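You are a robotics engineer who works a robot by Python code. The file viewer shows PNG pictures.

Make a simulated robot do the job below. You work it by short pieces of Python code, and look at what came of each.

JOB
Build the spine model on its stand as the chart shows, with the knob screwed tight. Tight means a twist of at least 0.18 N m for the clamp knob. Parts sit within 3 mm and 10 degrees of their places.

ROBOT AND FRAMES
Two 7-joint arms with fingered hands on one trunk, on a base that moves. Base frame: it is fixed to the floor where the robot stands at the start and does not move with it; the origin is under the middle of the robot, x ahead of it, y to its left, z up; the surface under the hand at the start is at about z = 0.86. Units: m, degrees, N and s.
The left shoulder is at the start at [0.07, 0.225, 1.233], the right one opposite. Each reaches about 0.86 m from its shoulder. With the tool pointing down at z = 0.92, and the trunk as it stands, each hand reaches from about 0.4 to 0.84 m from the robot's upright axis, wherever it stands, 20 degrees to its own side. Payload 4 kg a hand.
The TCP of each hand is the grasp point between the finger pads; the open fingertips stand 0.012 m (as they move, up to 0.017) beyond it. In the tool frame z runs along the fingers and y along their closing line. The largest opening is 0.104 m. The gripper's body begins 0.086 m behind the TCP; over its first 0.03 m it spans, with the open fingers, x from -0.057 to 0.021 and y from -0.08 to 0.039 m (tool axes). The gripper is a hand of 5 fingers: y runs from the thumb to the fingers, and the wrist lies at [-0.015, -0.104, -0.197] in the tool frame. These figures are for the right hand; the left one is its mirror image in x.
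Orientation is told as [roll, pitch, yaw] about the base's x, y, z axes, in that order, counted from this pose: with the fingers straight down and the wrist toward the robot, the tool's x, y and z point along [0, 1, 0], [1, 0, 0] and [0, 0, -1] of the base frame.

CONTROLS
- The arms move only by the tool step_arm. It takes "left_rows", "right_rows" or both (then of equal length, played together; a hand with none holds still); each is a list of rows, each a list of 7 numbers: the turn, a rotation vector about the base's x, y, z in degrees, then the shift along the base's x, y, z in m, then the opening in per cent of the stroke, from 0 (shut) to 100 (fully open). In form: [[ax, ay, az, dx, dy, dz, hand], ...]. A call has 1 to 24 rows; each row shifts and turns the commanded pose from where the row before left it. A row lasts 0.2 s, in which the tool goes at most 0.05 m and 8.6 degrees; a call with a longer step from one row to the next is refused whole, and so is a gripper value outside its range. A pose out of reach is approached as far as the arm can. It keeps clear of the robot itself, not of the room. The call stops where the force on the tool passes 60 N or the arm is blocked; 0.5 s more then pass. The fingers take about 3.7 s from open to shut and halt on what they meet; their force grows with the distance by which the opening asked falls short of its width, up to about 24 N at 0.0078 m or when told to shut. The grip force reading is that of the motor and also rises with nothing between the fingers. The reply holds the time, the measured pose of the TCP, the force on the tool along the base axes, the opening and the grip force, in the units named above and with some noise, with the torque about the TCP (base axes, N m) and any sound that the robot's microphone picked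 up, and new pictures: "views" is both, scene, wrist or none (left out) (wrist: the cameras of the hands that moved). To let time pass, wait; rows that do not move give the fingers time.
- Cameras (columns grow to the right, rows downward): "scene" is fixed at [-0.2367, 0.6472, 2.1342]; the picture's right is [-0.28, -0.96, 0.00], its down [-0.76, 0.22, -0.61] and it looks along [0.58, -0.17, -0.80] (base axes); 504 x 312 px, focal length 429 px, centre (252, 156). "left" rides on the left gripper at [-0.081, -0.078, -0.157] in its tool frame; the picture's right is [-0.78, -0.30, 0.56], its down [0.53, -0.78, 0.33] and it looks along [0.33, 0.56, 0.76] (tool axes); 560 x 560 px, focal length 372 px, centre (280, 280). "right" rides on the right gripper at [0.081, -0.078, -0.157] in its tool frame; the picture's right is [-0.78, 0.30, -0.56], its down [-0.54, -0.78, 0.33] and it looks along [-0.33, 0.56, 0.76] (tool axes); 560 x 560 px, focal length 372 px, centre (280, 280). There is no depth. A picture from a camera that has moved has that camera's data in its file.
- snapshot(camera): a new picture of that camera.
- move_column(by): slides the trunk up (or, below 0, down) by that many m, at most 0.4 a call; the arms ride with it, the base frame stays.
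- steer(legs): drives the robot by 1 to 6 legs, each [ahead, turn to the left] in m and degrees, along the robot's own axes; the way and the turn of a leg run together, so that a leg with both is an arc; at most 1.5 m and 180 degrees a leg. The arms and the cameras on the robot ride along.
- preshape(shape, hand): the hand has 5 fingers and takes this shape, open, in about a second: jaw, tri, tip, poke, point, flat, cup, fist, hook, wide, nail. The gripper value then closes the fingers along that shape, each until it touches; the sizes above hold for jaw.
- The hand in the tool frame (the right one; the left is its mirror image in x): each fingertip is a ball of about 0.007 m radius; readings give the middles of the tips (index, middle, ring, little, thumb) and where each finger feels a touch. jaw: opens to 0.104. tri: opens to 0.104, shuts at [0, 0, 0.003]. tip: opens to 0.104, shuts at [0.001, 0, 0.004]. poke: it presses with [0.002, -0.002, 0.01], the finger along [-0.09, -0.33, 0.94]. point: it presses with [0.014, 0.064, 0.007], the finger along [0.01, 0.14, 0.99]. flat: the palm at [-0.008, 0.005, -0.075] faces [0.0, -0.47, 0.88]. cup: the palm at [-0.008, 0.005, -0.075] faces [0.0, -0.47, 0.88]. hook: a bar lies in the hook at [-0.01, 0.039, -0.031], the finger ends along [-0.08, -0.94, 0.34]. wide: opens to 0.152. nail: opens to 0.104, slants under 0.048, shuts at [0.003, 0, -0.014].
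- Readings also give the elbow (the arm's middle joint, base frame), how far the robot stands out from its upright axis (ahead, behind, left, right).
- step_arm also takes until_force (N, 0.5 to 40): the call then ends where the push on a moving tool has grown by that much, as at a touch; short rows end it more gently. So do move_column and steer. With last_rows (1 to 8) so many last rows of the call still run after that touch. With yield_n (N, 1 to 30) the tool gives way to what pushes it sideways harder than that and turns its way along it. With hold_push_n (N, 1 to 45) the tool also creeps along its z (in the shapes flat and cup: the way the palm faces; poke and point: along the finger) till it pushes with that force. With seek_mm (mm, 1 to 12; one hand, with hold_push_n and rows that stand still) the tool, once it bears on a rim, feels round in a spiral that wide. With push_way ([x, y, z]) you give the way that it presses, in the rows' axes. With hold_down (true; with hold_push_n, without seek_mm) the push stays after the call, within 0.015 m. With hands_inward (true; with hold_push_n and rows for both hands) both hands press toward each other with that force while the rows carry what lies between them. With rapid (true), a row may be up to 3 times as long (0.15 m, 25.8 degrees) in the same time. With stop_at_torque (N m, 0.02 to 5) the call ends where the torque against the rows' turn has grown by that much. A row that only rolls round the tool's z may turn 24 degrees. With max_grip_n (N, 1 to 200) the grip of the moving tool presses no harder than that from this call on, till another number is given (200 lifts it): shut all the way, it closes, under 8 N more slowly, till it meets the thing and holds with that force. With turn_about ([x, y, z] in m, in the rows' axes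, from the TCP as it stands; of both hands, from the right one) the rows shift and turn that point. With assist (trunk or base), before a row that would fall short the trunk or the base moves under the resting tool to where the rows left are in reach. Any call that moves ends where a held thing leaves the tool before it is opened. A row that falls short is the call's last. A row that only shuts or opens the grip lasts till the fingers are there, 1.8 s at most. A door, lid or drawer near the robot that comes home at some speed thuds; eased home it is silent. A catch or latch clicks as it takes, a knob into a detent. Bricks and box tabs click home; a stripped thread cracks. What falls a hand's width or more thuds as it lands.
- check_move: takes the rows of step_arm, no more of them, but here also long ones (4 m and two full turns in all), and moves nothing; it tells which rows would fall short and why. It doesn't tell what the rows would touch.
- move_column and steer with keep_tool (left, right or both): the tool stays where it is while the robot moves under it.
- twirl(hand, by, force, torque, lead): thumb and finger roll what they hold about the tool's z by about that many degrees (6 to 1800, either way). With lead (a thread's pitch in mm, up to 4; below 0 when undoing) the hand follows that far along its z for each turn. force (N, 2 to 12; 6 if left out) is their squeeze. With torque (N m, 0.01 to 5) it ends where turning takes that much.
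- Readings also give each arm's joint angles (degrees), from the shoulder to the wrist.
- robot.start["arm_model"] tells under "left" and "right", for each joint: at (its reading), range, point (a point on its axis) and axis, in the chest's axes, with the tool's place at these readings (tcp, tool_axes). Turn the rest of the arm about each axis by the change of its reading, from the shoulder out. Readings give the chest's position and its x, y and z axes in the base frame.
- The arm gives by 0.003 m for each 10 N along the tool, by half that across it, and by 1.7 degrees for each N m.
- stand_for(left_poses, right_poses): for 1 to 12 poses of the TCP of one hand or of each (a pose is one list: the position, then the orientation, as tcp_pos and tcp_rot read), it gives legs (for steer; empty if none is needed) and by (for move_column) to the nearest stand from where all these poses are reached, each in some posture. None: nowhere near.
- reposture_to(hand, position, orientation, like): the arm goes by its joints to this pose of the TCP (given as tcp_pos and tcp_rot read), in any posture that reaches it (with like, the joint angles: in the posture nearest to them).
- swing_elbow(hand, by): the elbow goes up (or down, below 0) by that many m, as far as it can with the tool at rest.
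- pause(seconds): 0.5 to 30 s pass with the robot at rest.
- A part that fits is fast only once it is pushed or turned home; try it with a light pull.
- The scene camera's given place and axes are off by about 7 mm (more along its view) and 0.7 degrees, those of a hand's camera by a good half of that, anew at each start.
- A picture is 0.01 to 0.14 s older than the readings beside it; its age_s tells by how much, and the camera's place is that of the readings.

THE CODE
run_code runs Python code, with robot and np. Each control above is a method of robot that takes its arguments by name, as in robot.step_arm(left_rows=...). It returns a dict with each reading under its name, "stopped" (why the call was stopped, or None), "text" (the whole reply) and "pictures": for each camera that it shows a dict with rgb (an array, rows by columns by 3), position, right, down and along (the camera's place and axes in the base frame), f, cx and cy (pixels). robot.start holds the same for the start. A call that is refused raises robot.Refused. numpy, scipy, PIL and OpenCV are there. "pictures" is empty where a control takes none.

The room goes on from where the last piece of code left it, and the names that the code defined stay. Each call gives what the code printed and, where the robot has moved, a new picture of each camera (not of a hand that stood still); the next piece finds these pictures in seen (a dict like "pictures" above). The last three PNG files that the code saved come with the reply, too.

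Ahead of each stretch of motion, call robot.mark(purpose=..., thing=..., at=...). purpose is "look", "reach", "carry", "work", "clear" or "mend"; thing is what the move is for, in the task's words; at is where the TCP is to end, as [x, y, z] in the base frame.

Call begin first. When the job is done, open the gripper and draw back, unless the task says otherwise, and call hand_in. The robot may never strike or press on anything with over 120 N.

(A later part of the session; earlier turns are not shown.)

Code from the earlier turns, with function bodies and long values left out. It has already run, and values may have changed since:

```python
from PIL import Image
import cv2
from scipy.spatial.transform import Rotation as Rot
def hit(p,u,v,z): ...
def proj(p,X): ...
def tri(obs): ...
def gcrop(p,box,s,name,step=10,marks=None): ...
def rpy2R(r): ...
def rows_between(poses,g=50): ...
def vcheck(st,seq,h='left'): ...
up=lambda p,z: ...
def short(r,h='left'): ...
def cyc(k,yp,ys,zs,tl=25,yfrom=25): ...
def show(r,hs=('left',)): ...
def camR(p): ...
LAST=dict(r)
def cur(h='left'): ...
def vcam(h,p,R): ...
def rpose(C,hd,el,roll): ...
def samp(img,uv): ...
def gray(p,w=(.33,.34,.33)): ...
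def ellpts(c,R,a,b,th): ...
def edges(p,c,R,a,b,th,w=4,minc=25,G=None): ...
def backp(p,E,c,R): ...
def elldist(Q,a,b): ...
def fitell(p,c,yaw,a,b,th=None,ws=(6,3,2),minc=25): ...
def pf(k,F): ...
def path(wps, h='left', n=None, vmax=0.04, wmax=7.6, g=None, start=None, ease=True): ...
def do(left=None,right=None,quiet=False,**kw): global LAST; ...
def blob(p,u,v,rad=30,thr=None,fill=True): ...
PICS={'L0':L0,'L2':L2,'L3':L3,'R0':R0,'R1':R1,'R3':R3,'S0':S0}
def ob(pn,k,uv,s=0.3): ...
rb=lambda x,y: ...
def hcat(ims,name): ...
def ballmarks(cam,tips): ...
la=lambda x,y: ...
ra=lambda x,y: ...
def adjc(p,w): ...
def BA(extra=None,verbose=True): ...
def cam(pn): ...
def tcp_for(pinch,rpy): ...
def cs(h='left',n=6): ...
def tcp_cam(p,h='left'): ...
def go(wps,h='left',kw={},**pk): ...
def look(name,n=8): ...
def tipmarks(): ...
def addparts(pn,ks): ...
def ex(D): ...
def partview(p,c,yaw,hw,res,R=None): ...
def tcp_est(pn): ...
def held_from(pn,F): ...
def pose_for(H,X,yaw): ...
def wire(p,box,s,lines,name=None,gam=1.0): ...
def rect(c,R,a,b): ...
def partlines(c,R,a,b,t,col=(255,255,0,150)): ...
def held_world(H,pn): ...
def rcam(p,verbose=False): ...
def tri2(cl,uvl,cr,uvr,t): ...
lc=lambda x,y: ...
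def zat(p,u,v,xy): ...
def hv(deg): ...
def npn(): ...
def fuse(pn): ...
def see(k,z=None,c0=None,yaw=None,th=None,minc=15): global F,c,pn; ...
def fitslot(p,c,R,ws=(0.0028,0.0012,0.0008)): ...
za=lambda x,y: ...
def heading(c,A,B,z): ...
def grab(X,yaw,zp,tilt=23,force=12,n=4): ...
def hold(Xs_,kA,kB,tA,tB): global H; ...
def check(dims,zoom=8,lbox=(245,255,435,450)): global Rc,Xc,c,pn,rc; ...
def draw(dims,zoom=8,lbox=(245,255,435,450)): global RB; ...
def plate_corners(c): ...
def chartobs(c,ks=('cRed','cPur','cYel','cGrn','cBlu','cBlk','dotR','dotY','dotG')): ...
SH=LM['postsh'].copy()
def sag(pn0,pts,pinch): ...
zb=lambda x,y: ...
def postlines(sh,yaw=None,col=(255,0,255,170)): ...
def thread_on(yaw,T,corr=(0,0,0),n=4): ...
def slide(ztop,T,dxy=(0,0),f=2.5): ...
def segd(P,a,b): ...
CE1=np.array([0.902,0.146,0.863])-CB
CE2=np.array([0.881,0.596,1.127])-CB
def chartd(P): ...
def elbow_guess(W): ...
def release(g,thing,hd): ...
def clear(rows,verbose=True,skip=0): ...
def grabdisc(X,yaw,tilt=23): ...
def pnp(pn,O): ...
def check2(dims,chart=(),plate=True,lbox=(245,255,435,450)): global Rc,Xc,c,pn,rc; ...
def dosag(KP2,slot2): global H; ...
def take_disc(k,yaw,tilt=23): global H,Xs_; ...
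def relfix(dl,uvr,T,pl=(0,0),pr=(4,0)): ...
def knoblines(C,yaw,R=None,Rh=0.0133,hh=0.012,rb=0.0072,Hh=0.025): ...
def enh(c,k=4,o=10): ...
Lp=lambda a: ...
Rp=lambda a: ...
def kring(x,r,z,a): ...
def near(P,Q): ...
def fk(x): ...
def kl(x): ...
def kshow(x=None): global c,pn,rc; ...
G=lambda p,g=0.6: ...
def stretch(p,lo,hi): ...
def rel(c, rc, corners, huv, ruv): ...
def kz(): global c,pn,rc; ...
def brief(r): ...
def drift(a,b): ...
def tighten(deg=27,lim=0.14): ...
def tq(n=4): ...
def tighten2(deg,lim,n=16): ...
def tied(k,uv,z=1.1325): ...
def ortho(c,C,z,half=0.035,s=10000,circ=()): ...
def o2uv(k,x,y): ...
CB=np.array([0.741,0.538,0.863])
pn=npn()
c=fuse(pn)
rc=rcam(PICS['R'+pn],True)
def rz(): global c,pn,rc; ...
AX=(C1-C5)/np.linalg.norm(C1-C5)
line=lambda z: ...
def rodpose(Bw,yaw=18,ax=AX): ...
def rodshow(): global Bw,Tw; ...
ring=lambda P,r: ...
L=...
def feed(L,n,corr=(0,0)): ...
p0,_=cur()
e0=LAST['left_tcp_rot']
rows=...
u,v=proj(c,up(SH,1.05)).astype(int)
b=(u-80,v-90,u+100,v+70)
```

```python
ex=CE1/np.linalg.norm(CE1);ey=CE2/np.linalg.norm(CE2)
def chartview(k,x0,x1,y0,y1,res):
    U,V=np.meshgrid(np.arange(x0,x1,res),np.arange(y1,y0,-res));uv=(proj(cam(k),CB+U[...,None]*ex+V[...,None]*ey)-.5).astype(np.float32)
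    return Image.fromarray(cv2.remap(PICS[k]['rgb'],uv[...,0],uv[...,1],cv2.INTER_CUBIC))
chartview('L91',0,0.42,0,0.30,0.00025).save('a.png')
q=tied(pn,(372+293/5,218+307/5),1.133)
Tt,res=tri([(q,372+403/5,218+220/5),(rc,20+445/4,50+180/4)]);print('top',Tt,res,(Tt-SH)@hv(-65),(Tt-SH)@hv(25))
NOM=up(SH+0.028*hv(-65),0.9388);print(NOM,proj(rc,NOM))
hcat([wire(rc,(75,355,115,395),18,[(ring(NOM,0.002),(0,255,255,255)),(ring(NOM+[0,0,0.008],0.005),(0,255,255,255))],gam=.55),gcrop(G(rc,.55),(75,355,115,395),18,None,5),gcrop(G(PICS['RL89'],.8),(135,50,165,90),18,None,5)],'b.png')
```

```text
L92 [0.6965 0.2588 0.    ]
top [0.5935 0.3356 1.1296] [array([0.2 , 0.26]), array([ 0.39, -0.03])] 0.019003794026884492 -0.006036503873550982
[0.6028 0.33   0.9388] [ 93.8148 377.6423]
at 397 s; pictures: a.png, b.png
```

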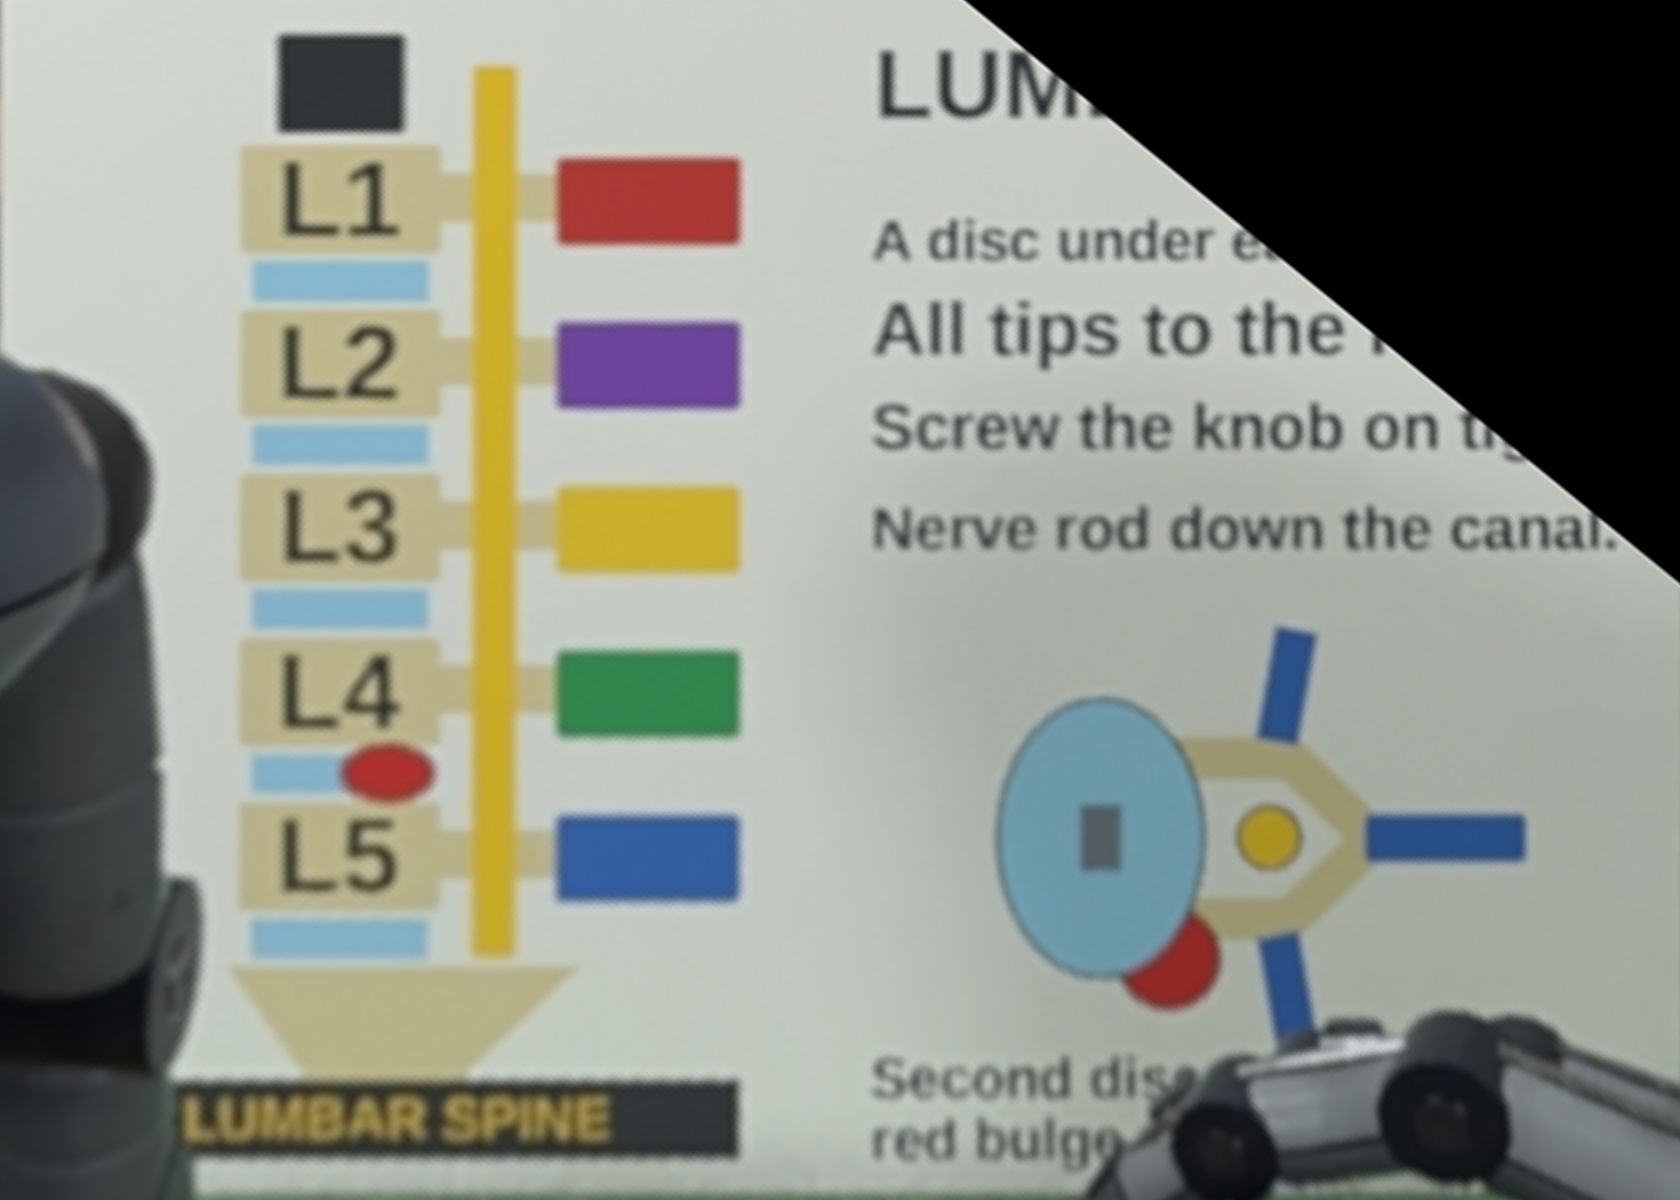

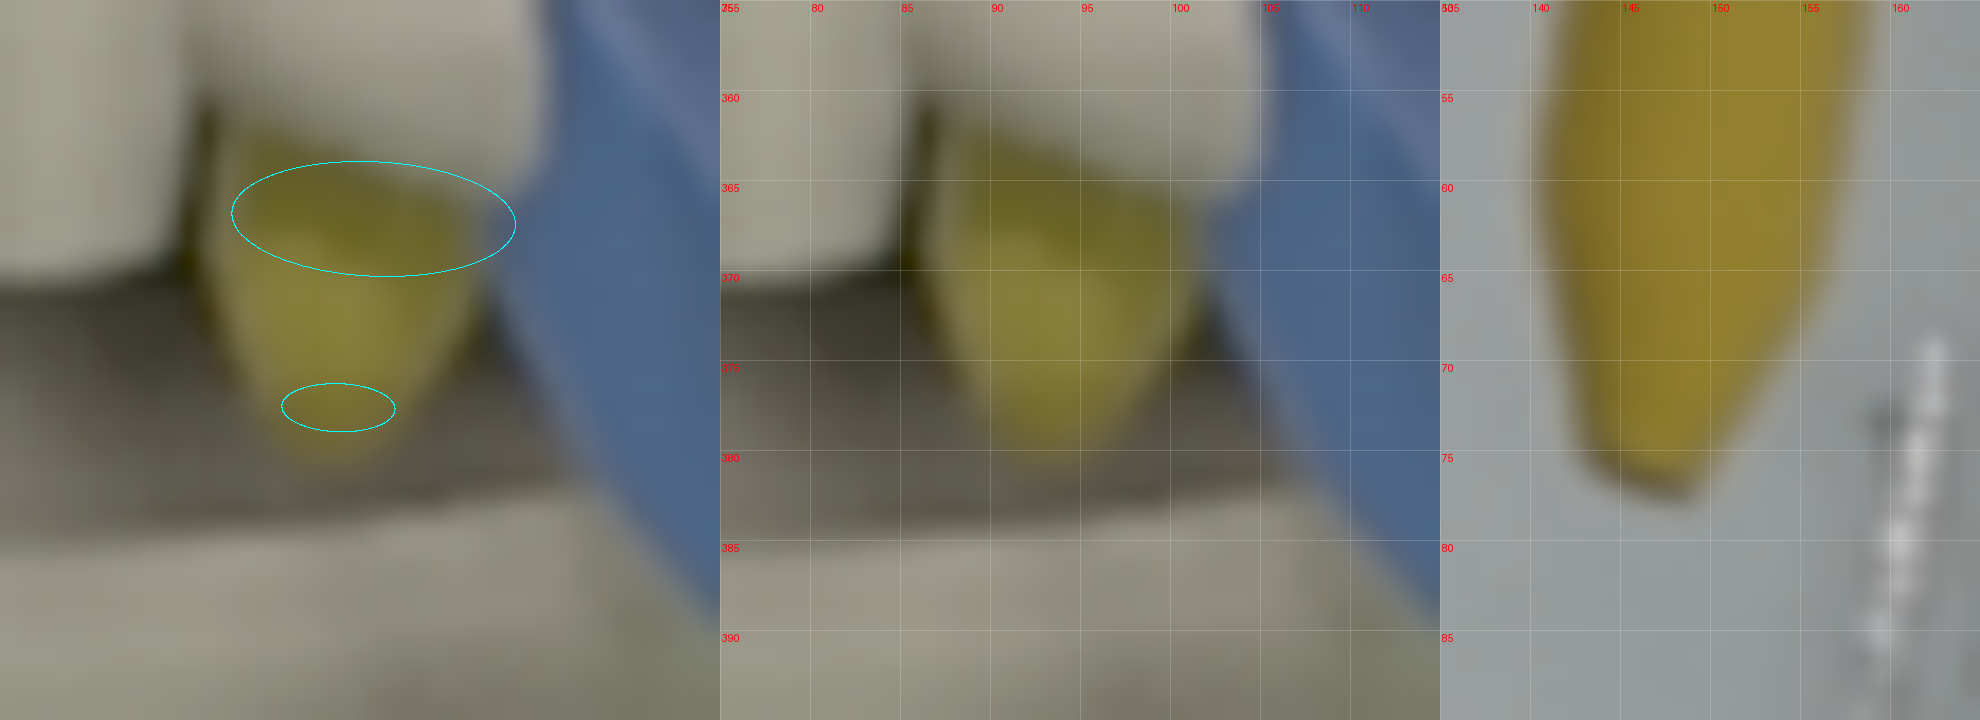

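```python
Ft=hit(rc,93.5,379.6,0.9388);print('foot',Ft,(Ft-SH)@hv(-65),(Ft-SH)@hv(25))
Pp=Tt+(Ft-Tt)/np.linalg.norm(Ft-Tt)*0.0095
e=[1,-4,8];tgt=Pp+0.0007*hv(-82)-rpy2R(e)@np.array([0,-0.001,0.0035]);print(Pp,tgt)
robot.mark(purpose='mend',thing='nerve rod',at=list(map(float,tgt)))
rows=path([((0.584,0.355,1.20),[1,-3,5]),(tgt+[0,0,0.03],e)],g=np.linspace(52,20,9),n=9);clear(rows)
do(rows);rz()
p_,R_=tcp_est(pn);print('to go',(tgt-p_)*1000)
P=[Tt,up(SH,1.133)]+list(p_+np.array(LAST['left_fingertips'])[[0,4]]@R_.T)
hcat([gcrop(G(c,.8),(255,305,375,425),7,None,10,proj(c,P)),gcrop(G(rc,.8),(70,20,190,140),7,None,10,proj(rc,P))],'a.png')
```

```text
foot [0.6028 0.327  0.9388] 0.030660960431835735 -0.0012012108708274443
[0.594  0.3351 1.1202] [0.5948 0.3345 1.1237]
9 {'rod': (0.196, 0, 1), 'post': (0.035, 8, 1), 'chart': (0.288, 8, 0), 'right': (0.12, 8, 0)} ok
t=399.3 stopped=None
 left p=[0.5948, 0.334, 1.1555] r=[1.0, -4.1, 7.9] F=[-0.2, 0.0, 0.4] T=[-0.01, 0.03, 0.01] w=0.0215 gf=0.1 q=[131.3, 21.7, -112.1, 115.7, 81.2, -76.5, 101.3] {"left joints allow a turn about the tool's z of": [240.0, -120.0]}
L93 camTCP [0.5958 0.3331 1.156 ] [ 0.88 -4.12  7.88] d [ 1.  -0.9  0.5]
rcam [-0.39  0.65 -0.31] 0.08
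to go [ -0.1454   0.5012 -32.3714]
at 399 s; pictures: scene, left, a.png
```

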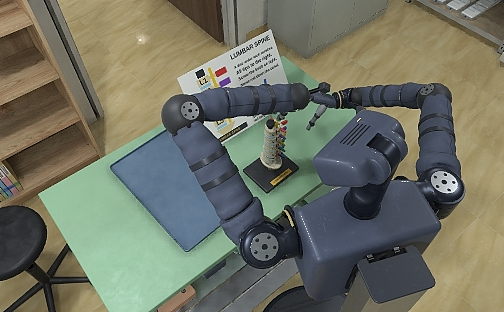

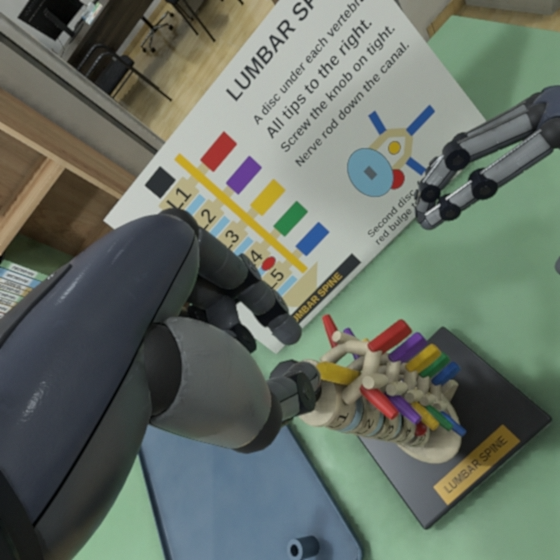

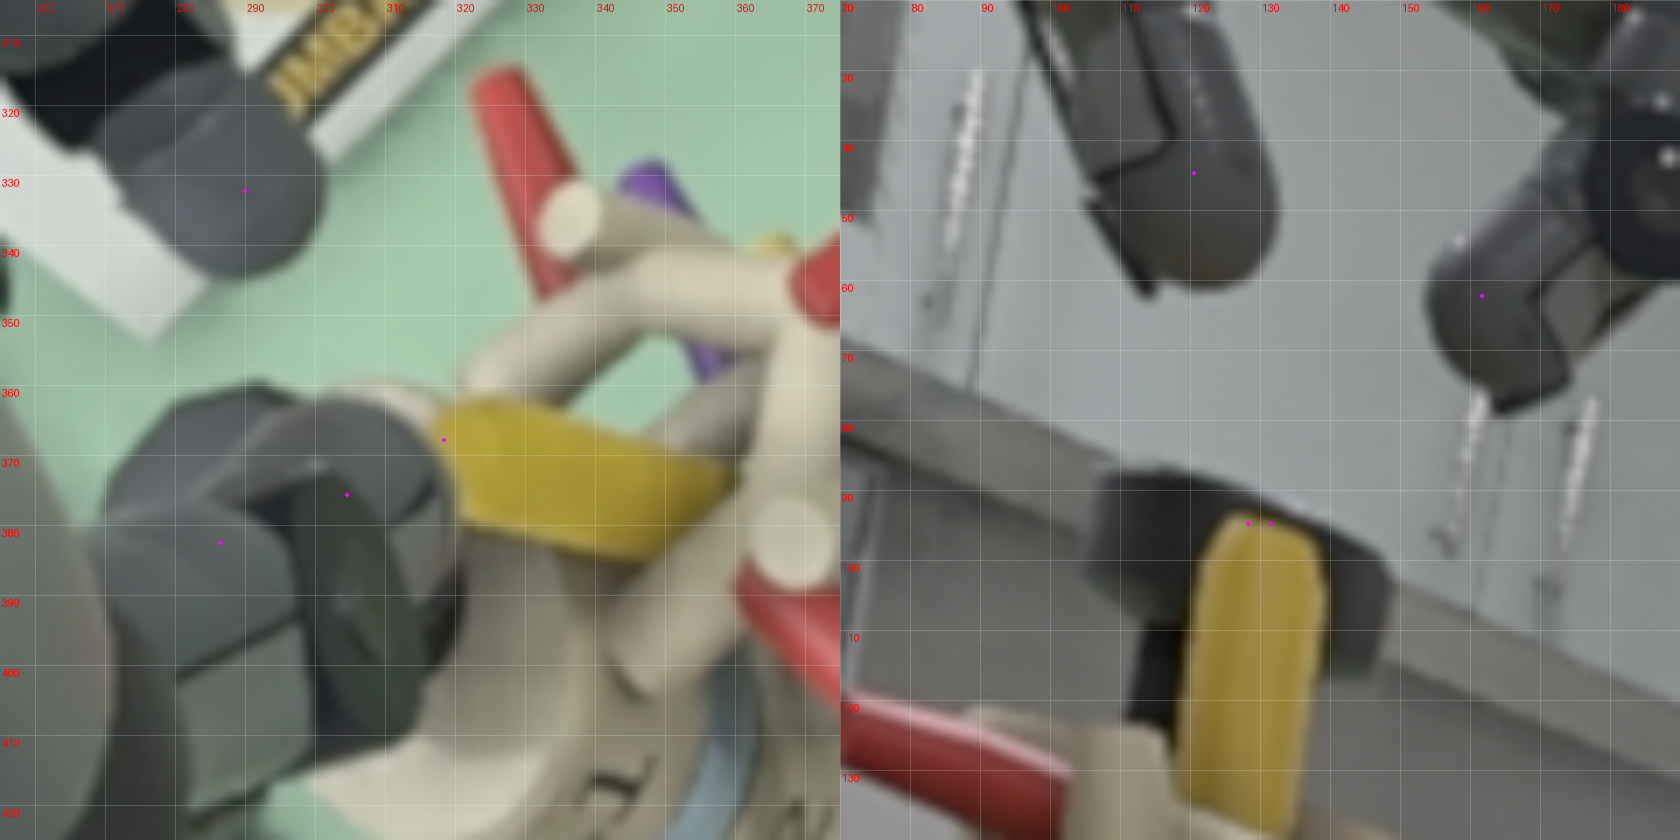

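```python
dd=hit(c,320.6,369.3,Tt[2]+0.0006)-Tt;print(dd*1000)
d=tgt+dd-p_;print(d*1000)
r=do([[0,0,0,d[0],d[1],d[2]/5,20]]+[[0,0,0,0,0,d[2]/5,20]]*4,until_force=2)
if r['stopped'] is None:r=do([[0,0,0,0,0,0,0]]*3,max_grip_n=9)
rz();print(LAST['left_fingertips'])
TG=up(SH+0.027*hv(-65)-0.0007*hv(25),0.9388);L2=[([TG,up(TG,1.1296)],(255,0,255,200)),(ring(TG,0.002),(0,255,255,255)),(ring(up(TG,1.1296),0.0035),(0,255,255,255))]
AP=[np.array([0.5847,0.3193,1.1068]),np.array([0.6186,0.3313,1.1056])]
def rodpics():
    hcat([wire(c,(255,300,395,420),6,L2+[(ring(a,0.0032),(0,255,0,255)) for a in AP],gam=.8),gcrop(G(c,.8),(255,300,395,420),6,None,10)],'a.png')
    hcat([wire(rc,(40,60,190,400),4,L2,gam=.7),wire(rc,(75,355,115,395),18,L2,gam=.55),wire(rc,(115,80,155,140),12,L2,gam=.7)],'b.png')
rodpics()
```

```text
[-1.399  -1.4043  0.6   ]
[ -1.5444  -0.9031 -31.7714]
t=401.0 stopped=None
 left p=[0.5925, 0.3325, 1.1225] r=[1.0, -4.1, 7.9] F=[1.0, 0.6, -0.3] T=[0.01, -0.01, 0.0] w=0.0216 gf=0.0 q=[128.1, 20.8, -114.0, 117.9, 76.7, -75.7, 105.7] {"left joints allow a turn about the tool's z of": [240.0, -120.0]}
t=402.9 stopped=None
 left p=[0.5927, 0.3326, 1.1227] r=[1.0, -4.1, 7.9] F=[0.4, -0.4, 0.2] T=[-0.01, 0.0, 0.02] w=0.0076 gf=8.9 q=[128.1, 20.8, -114.0, 117.9, 76.7, -75.7, 105.8] {'left_mean force': [0.11, -0.03, 0.06], 'left_touch': [[-0.0015, 0.005, 0.0044], None, None, None, [0.0, -0.0042, 0.0029]], 'right_mean force': [0.06, -0.03, 0.04], "left joints allow a turn about the tool's z of": [240.0, -120.0]}
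L94 camTCP [0.594  0.3332 1.1225] [ 0.96 -4.23  7.88] d [ 1.3  0.6 -0.2]
rcam [-0.44  0.71 -0.31] 0.1
[[-0.0009, 0.0097, 0.0035], [0.0075, -0.0021, -0.0552], [0.0242, -0.0074, -0.0634], [0.0362, -0.0071, -0.0678], [-0.0006, -0.0104, 0.003]]
at 403 s; pictures: scene, left, a.png, b.png
```

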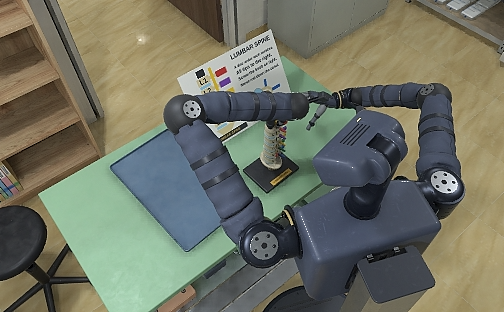

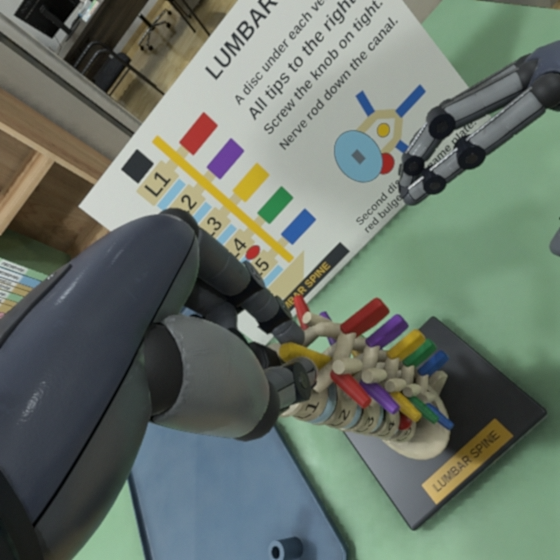

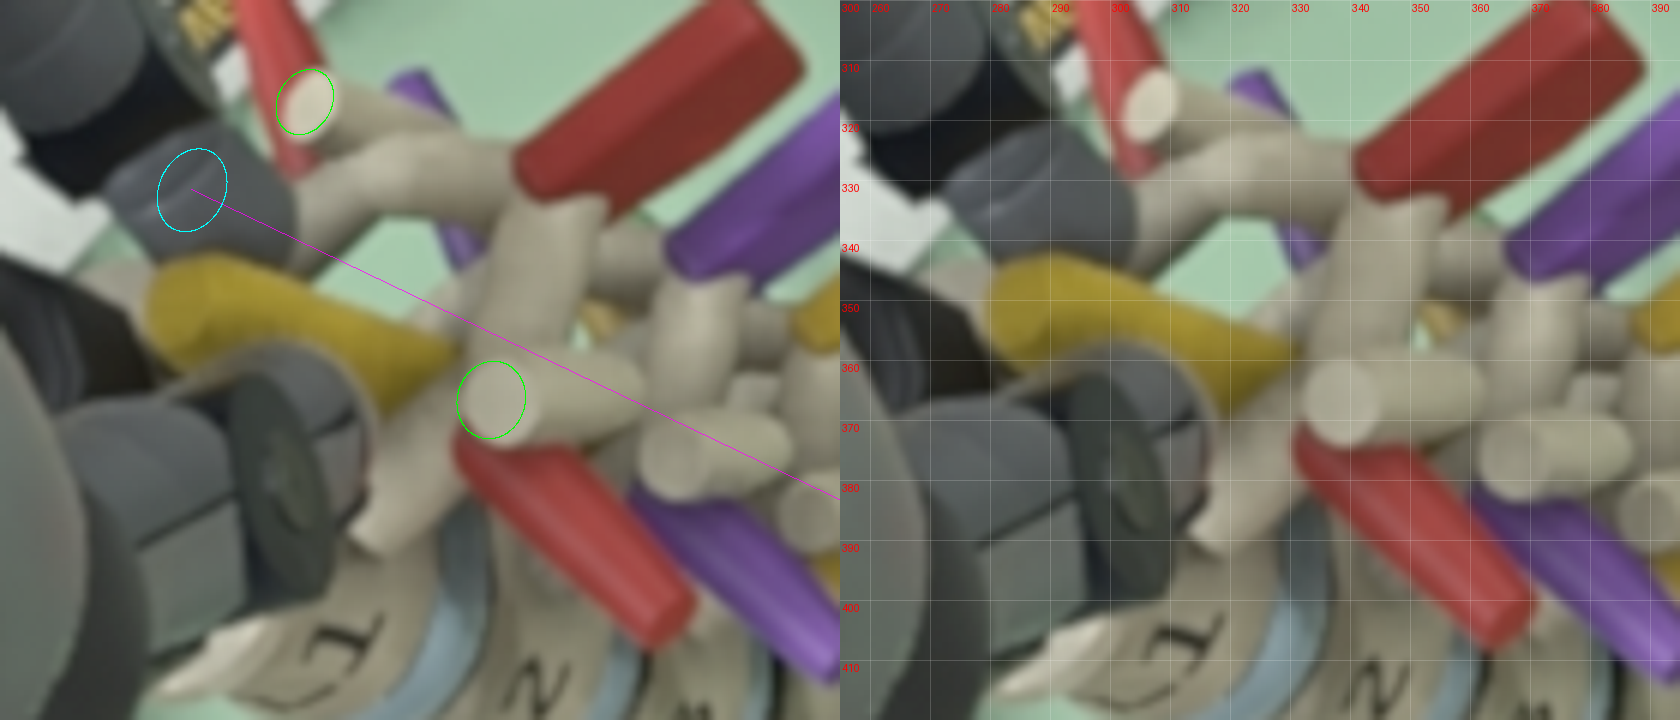

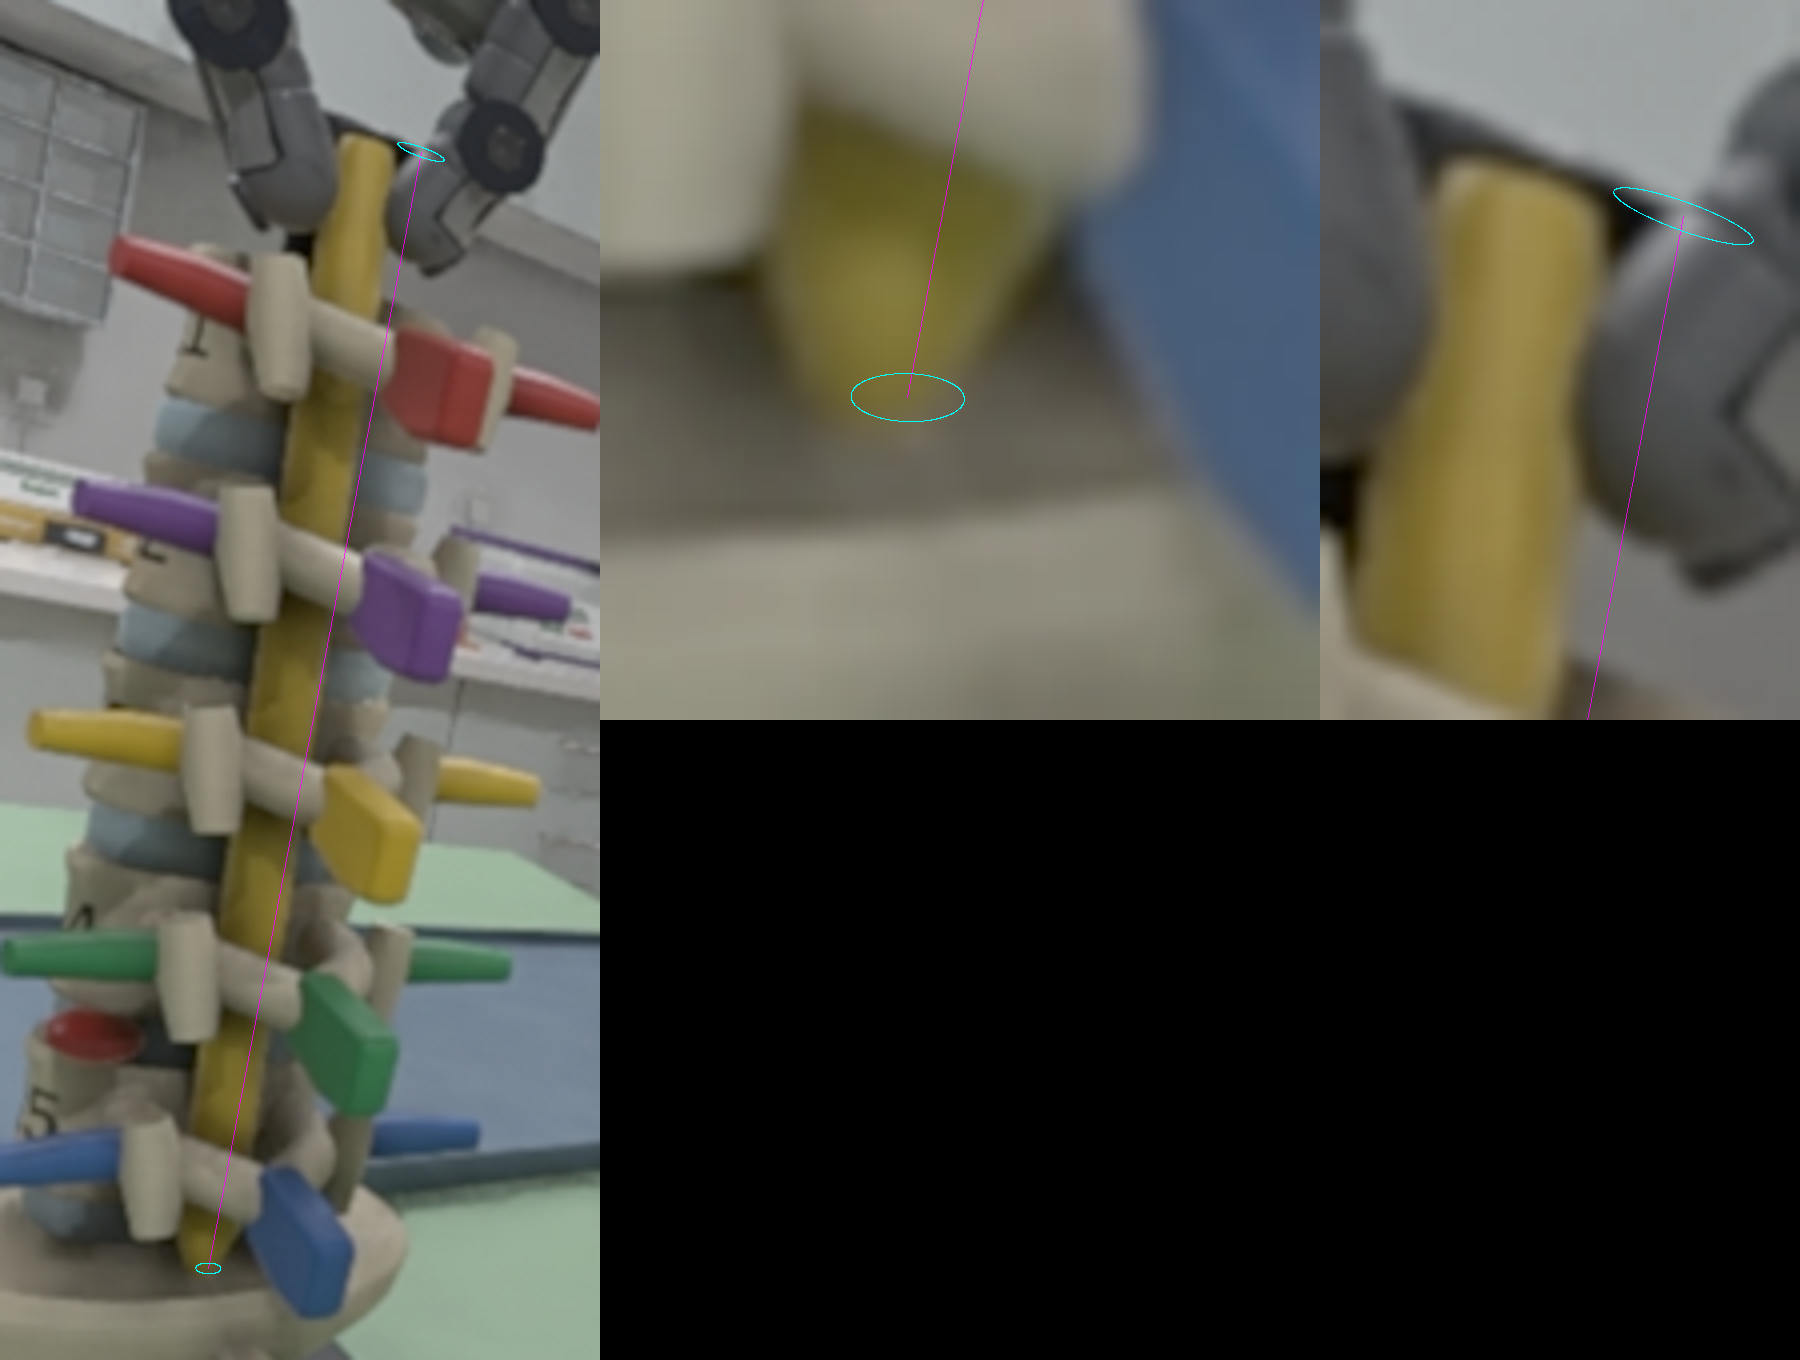

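```python
def rodstate(apuv,tuv,rtuv,fuv):
    global Tn,Fn
    q=dict(c);q['position']=c['position']+np.mean([a-hit(c,*u,a[2]) for a,u in zip(AP,apuv) if u is not None],0)
    Tn,res=tri([(q,*tuv),(rc,*rtuv)]);Fn=hit(rc,*fuv,0.9388+max(0,Tn[2]-1.1296))
    print('top',(Tn-up(TG,1.1296))*1000,res,'foot',(Fn-TG)*1000)
A6=lambda x,y:(255+x/6,300+y/6);B18=lambda x,y:(75+(x-600)/18,355+y/18);B12=lambda x,y:(115+(x-1320)/12,80+y/12)
rodstate([A6(502,404),A6(310,105)],A6(180,310),B12(1522,172),B18(885,418))
def rodmove(Tg,Fg,n=4):
    p_,R_=tcp_est(pn);a=(Tn-Fn)/np.linalg.norm(Tn-Fn);b=(Tg-Fg)/np.linalg.norm(Tg-Fg);w=np.cross(a,b)
    d=Tg+Rot.from_rotvec(w).apply(p_-Tn)-p_;print(np.degrees(w),d*1000)
    return [[*np.degrees(w)/n,*d/n,0]]*n
do(rodmove(up(TG,1.1313),up(TG,0.9403)));rz();rodpics()
```

```text
top [-8.4132  3.7996 -0.0029] [array([-0.29, -0.83]), array([-0.69,  0.06])] foot [-0.6561 -1.8085  0.    ]
[ 1.682   2.3265 -0.    ] [ 8.144  -3.605   1.6907]
t=404.4 stopped=None
 left p=[0.6027, 0.3292, 1.1245] r=[3.0, -1.8, 7.8] F=[-0.3, -0.7, 0.0] T=[0.01, 0.0, 0.01] w=0.0076 gf=8.7 q=[127.3, 19.2, -113.5, 113.4, 80.0, -76.3, 101.0] {'left_touch': [[-0.0017, 0.0056, 0.0042], None, None, None, [-0.0004, -0.0047, 0.0024]], "left joints allow a turn about the tool's z of": [230.0, -120.0]}
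L95 camTCP [0.6017 0.3292 1.1247] [ 2.82 -1.93  7.7 ] d [-1.  -0.   0.2]
rcam [-0.53  0.75 -0.29] 0.08
at 404 s; pictures: scene, left, a.png, b.png
```

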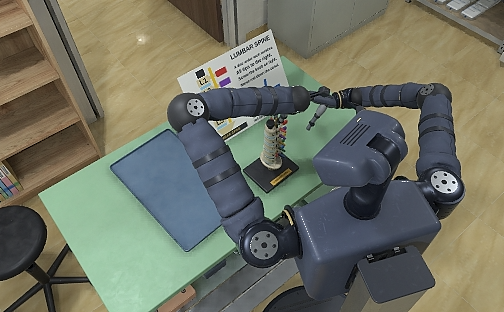

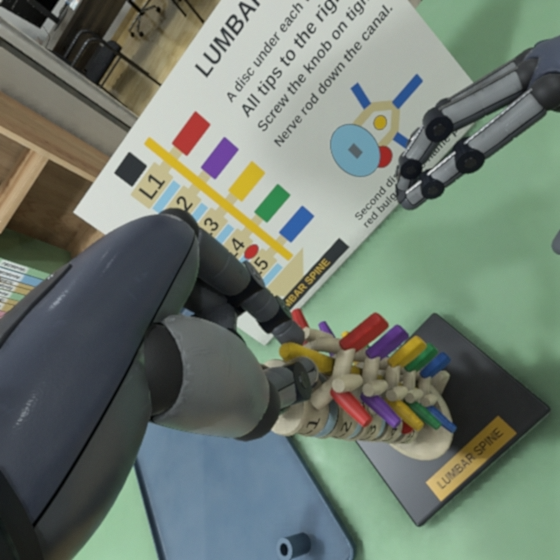

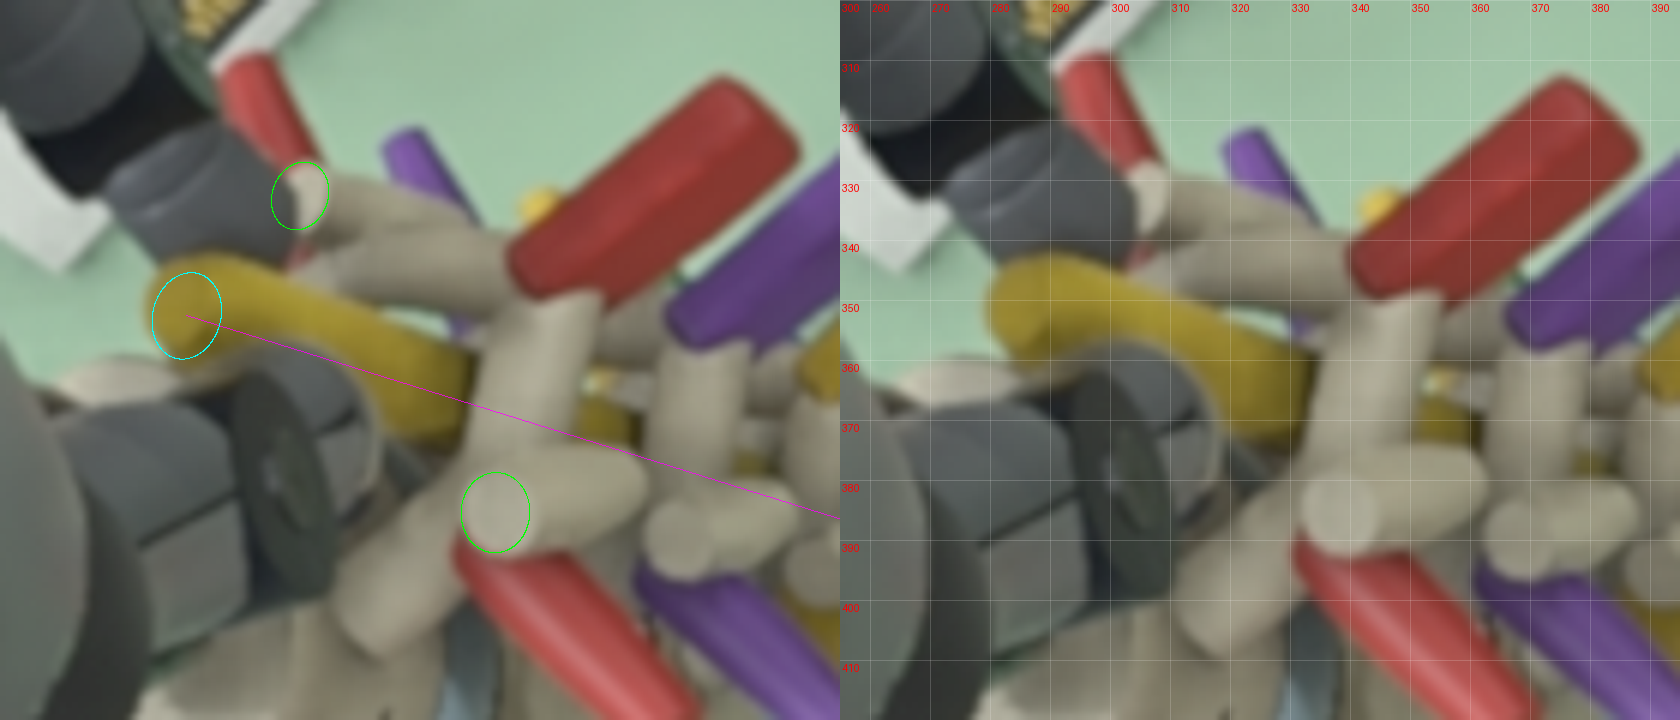

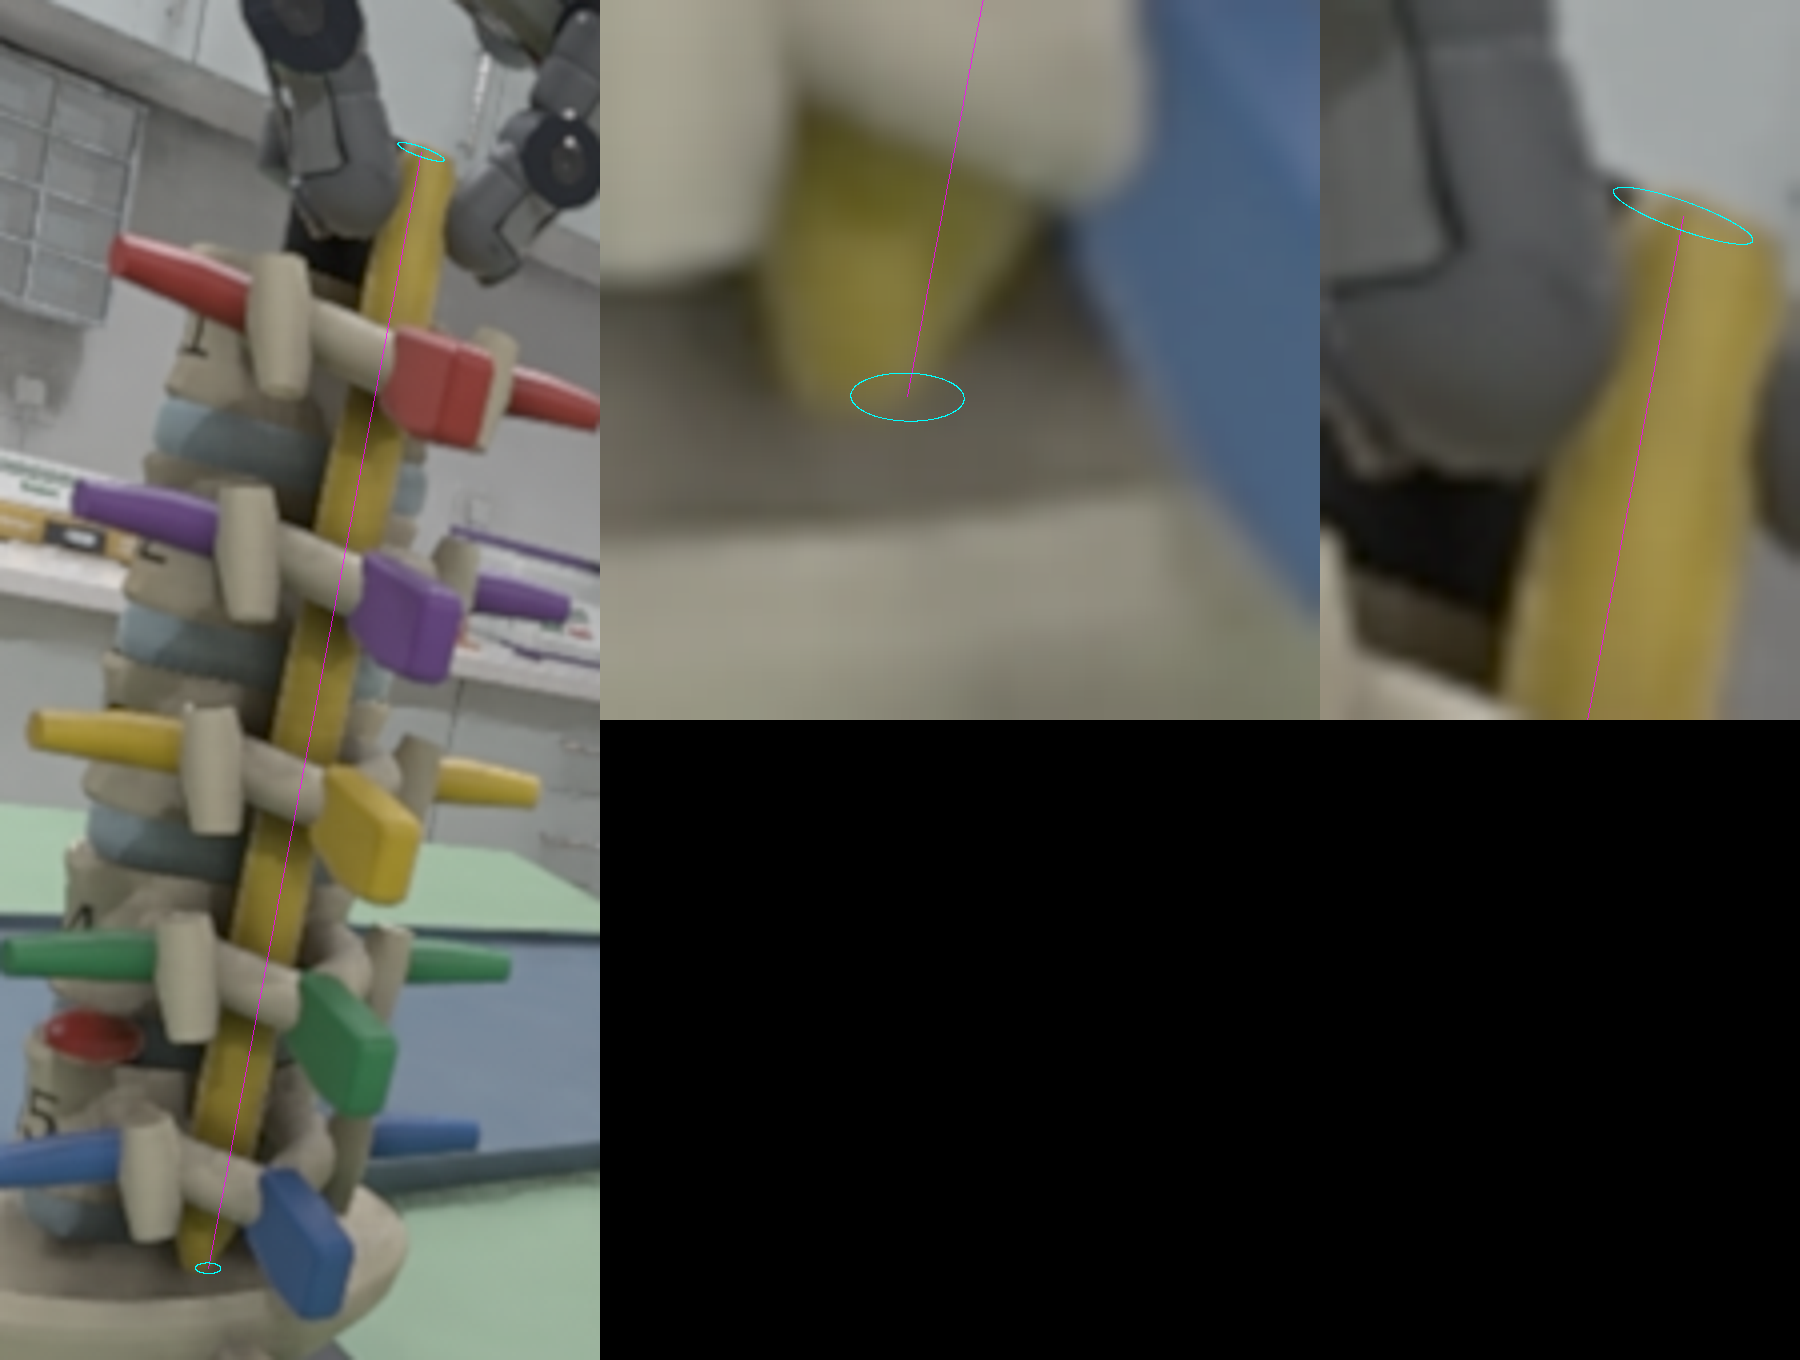

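```python
rodstate([A6(501,514),A6(300,197)],A6(180,310),B12(1705,212),B18(848,398))
rows=rodmove(up(TG,Tn[2])+[0.0003,0,0],up(TG,Fn[2]),2)+[[0,0,0,0,0,-0.0005,0]]*5
do(rows,until_force=1.5);rz();rodpics()
```

```text
top [0.8119 0.3933 0.5791] [array([-0.11, -0.34]), array([-0.29,  0.01])] foot [-2.0594 -1.5246  0.5791]
[ 0.5758 -0.772  -0.0009] [-0.4416 -0.3408 -0.021 ]
t=406.6 stopped=stopped in row 7 (left hand): the force on the tool changed by as much as was asked; the commanded pose now lies on the row's line, as far along as the tool got
 left p=[0.6019, 0.3277, 1.1222] r=[3.5, -2.6, 8.1] F=[0.9, -0.1, 0.4] T=[-0.01, -0.01, -0.03] w=0.0076 gf=8.8 q=[128.0, 18.2, -114.5, 113.6, 79.7, -76.1, 102.2] {'left_touch': [[-0.0015, 0.0059, 0.0036], None, None, None, [0.0005, -0.0051, 0.0034]], "left joints allow a turn about the tool's z of": [230.0, -120.0], 'stopped in row 7 (left hand)': "the force on the tool changed by as much as was asked; the commanded pose now lies on the row's line, as far along as the tool got"}
L96 camTCP [0.6017 0.3297 1.1226] [ 3.51 -2.67  8.04] d [-0.2  2.   0.4]
rcam [-0.42  0.53 -0.35] 0.07
at 407 s; pictures: scene, a.png, b.png
```

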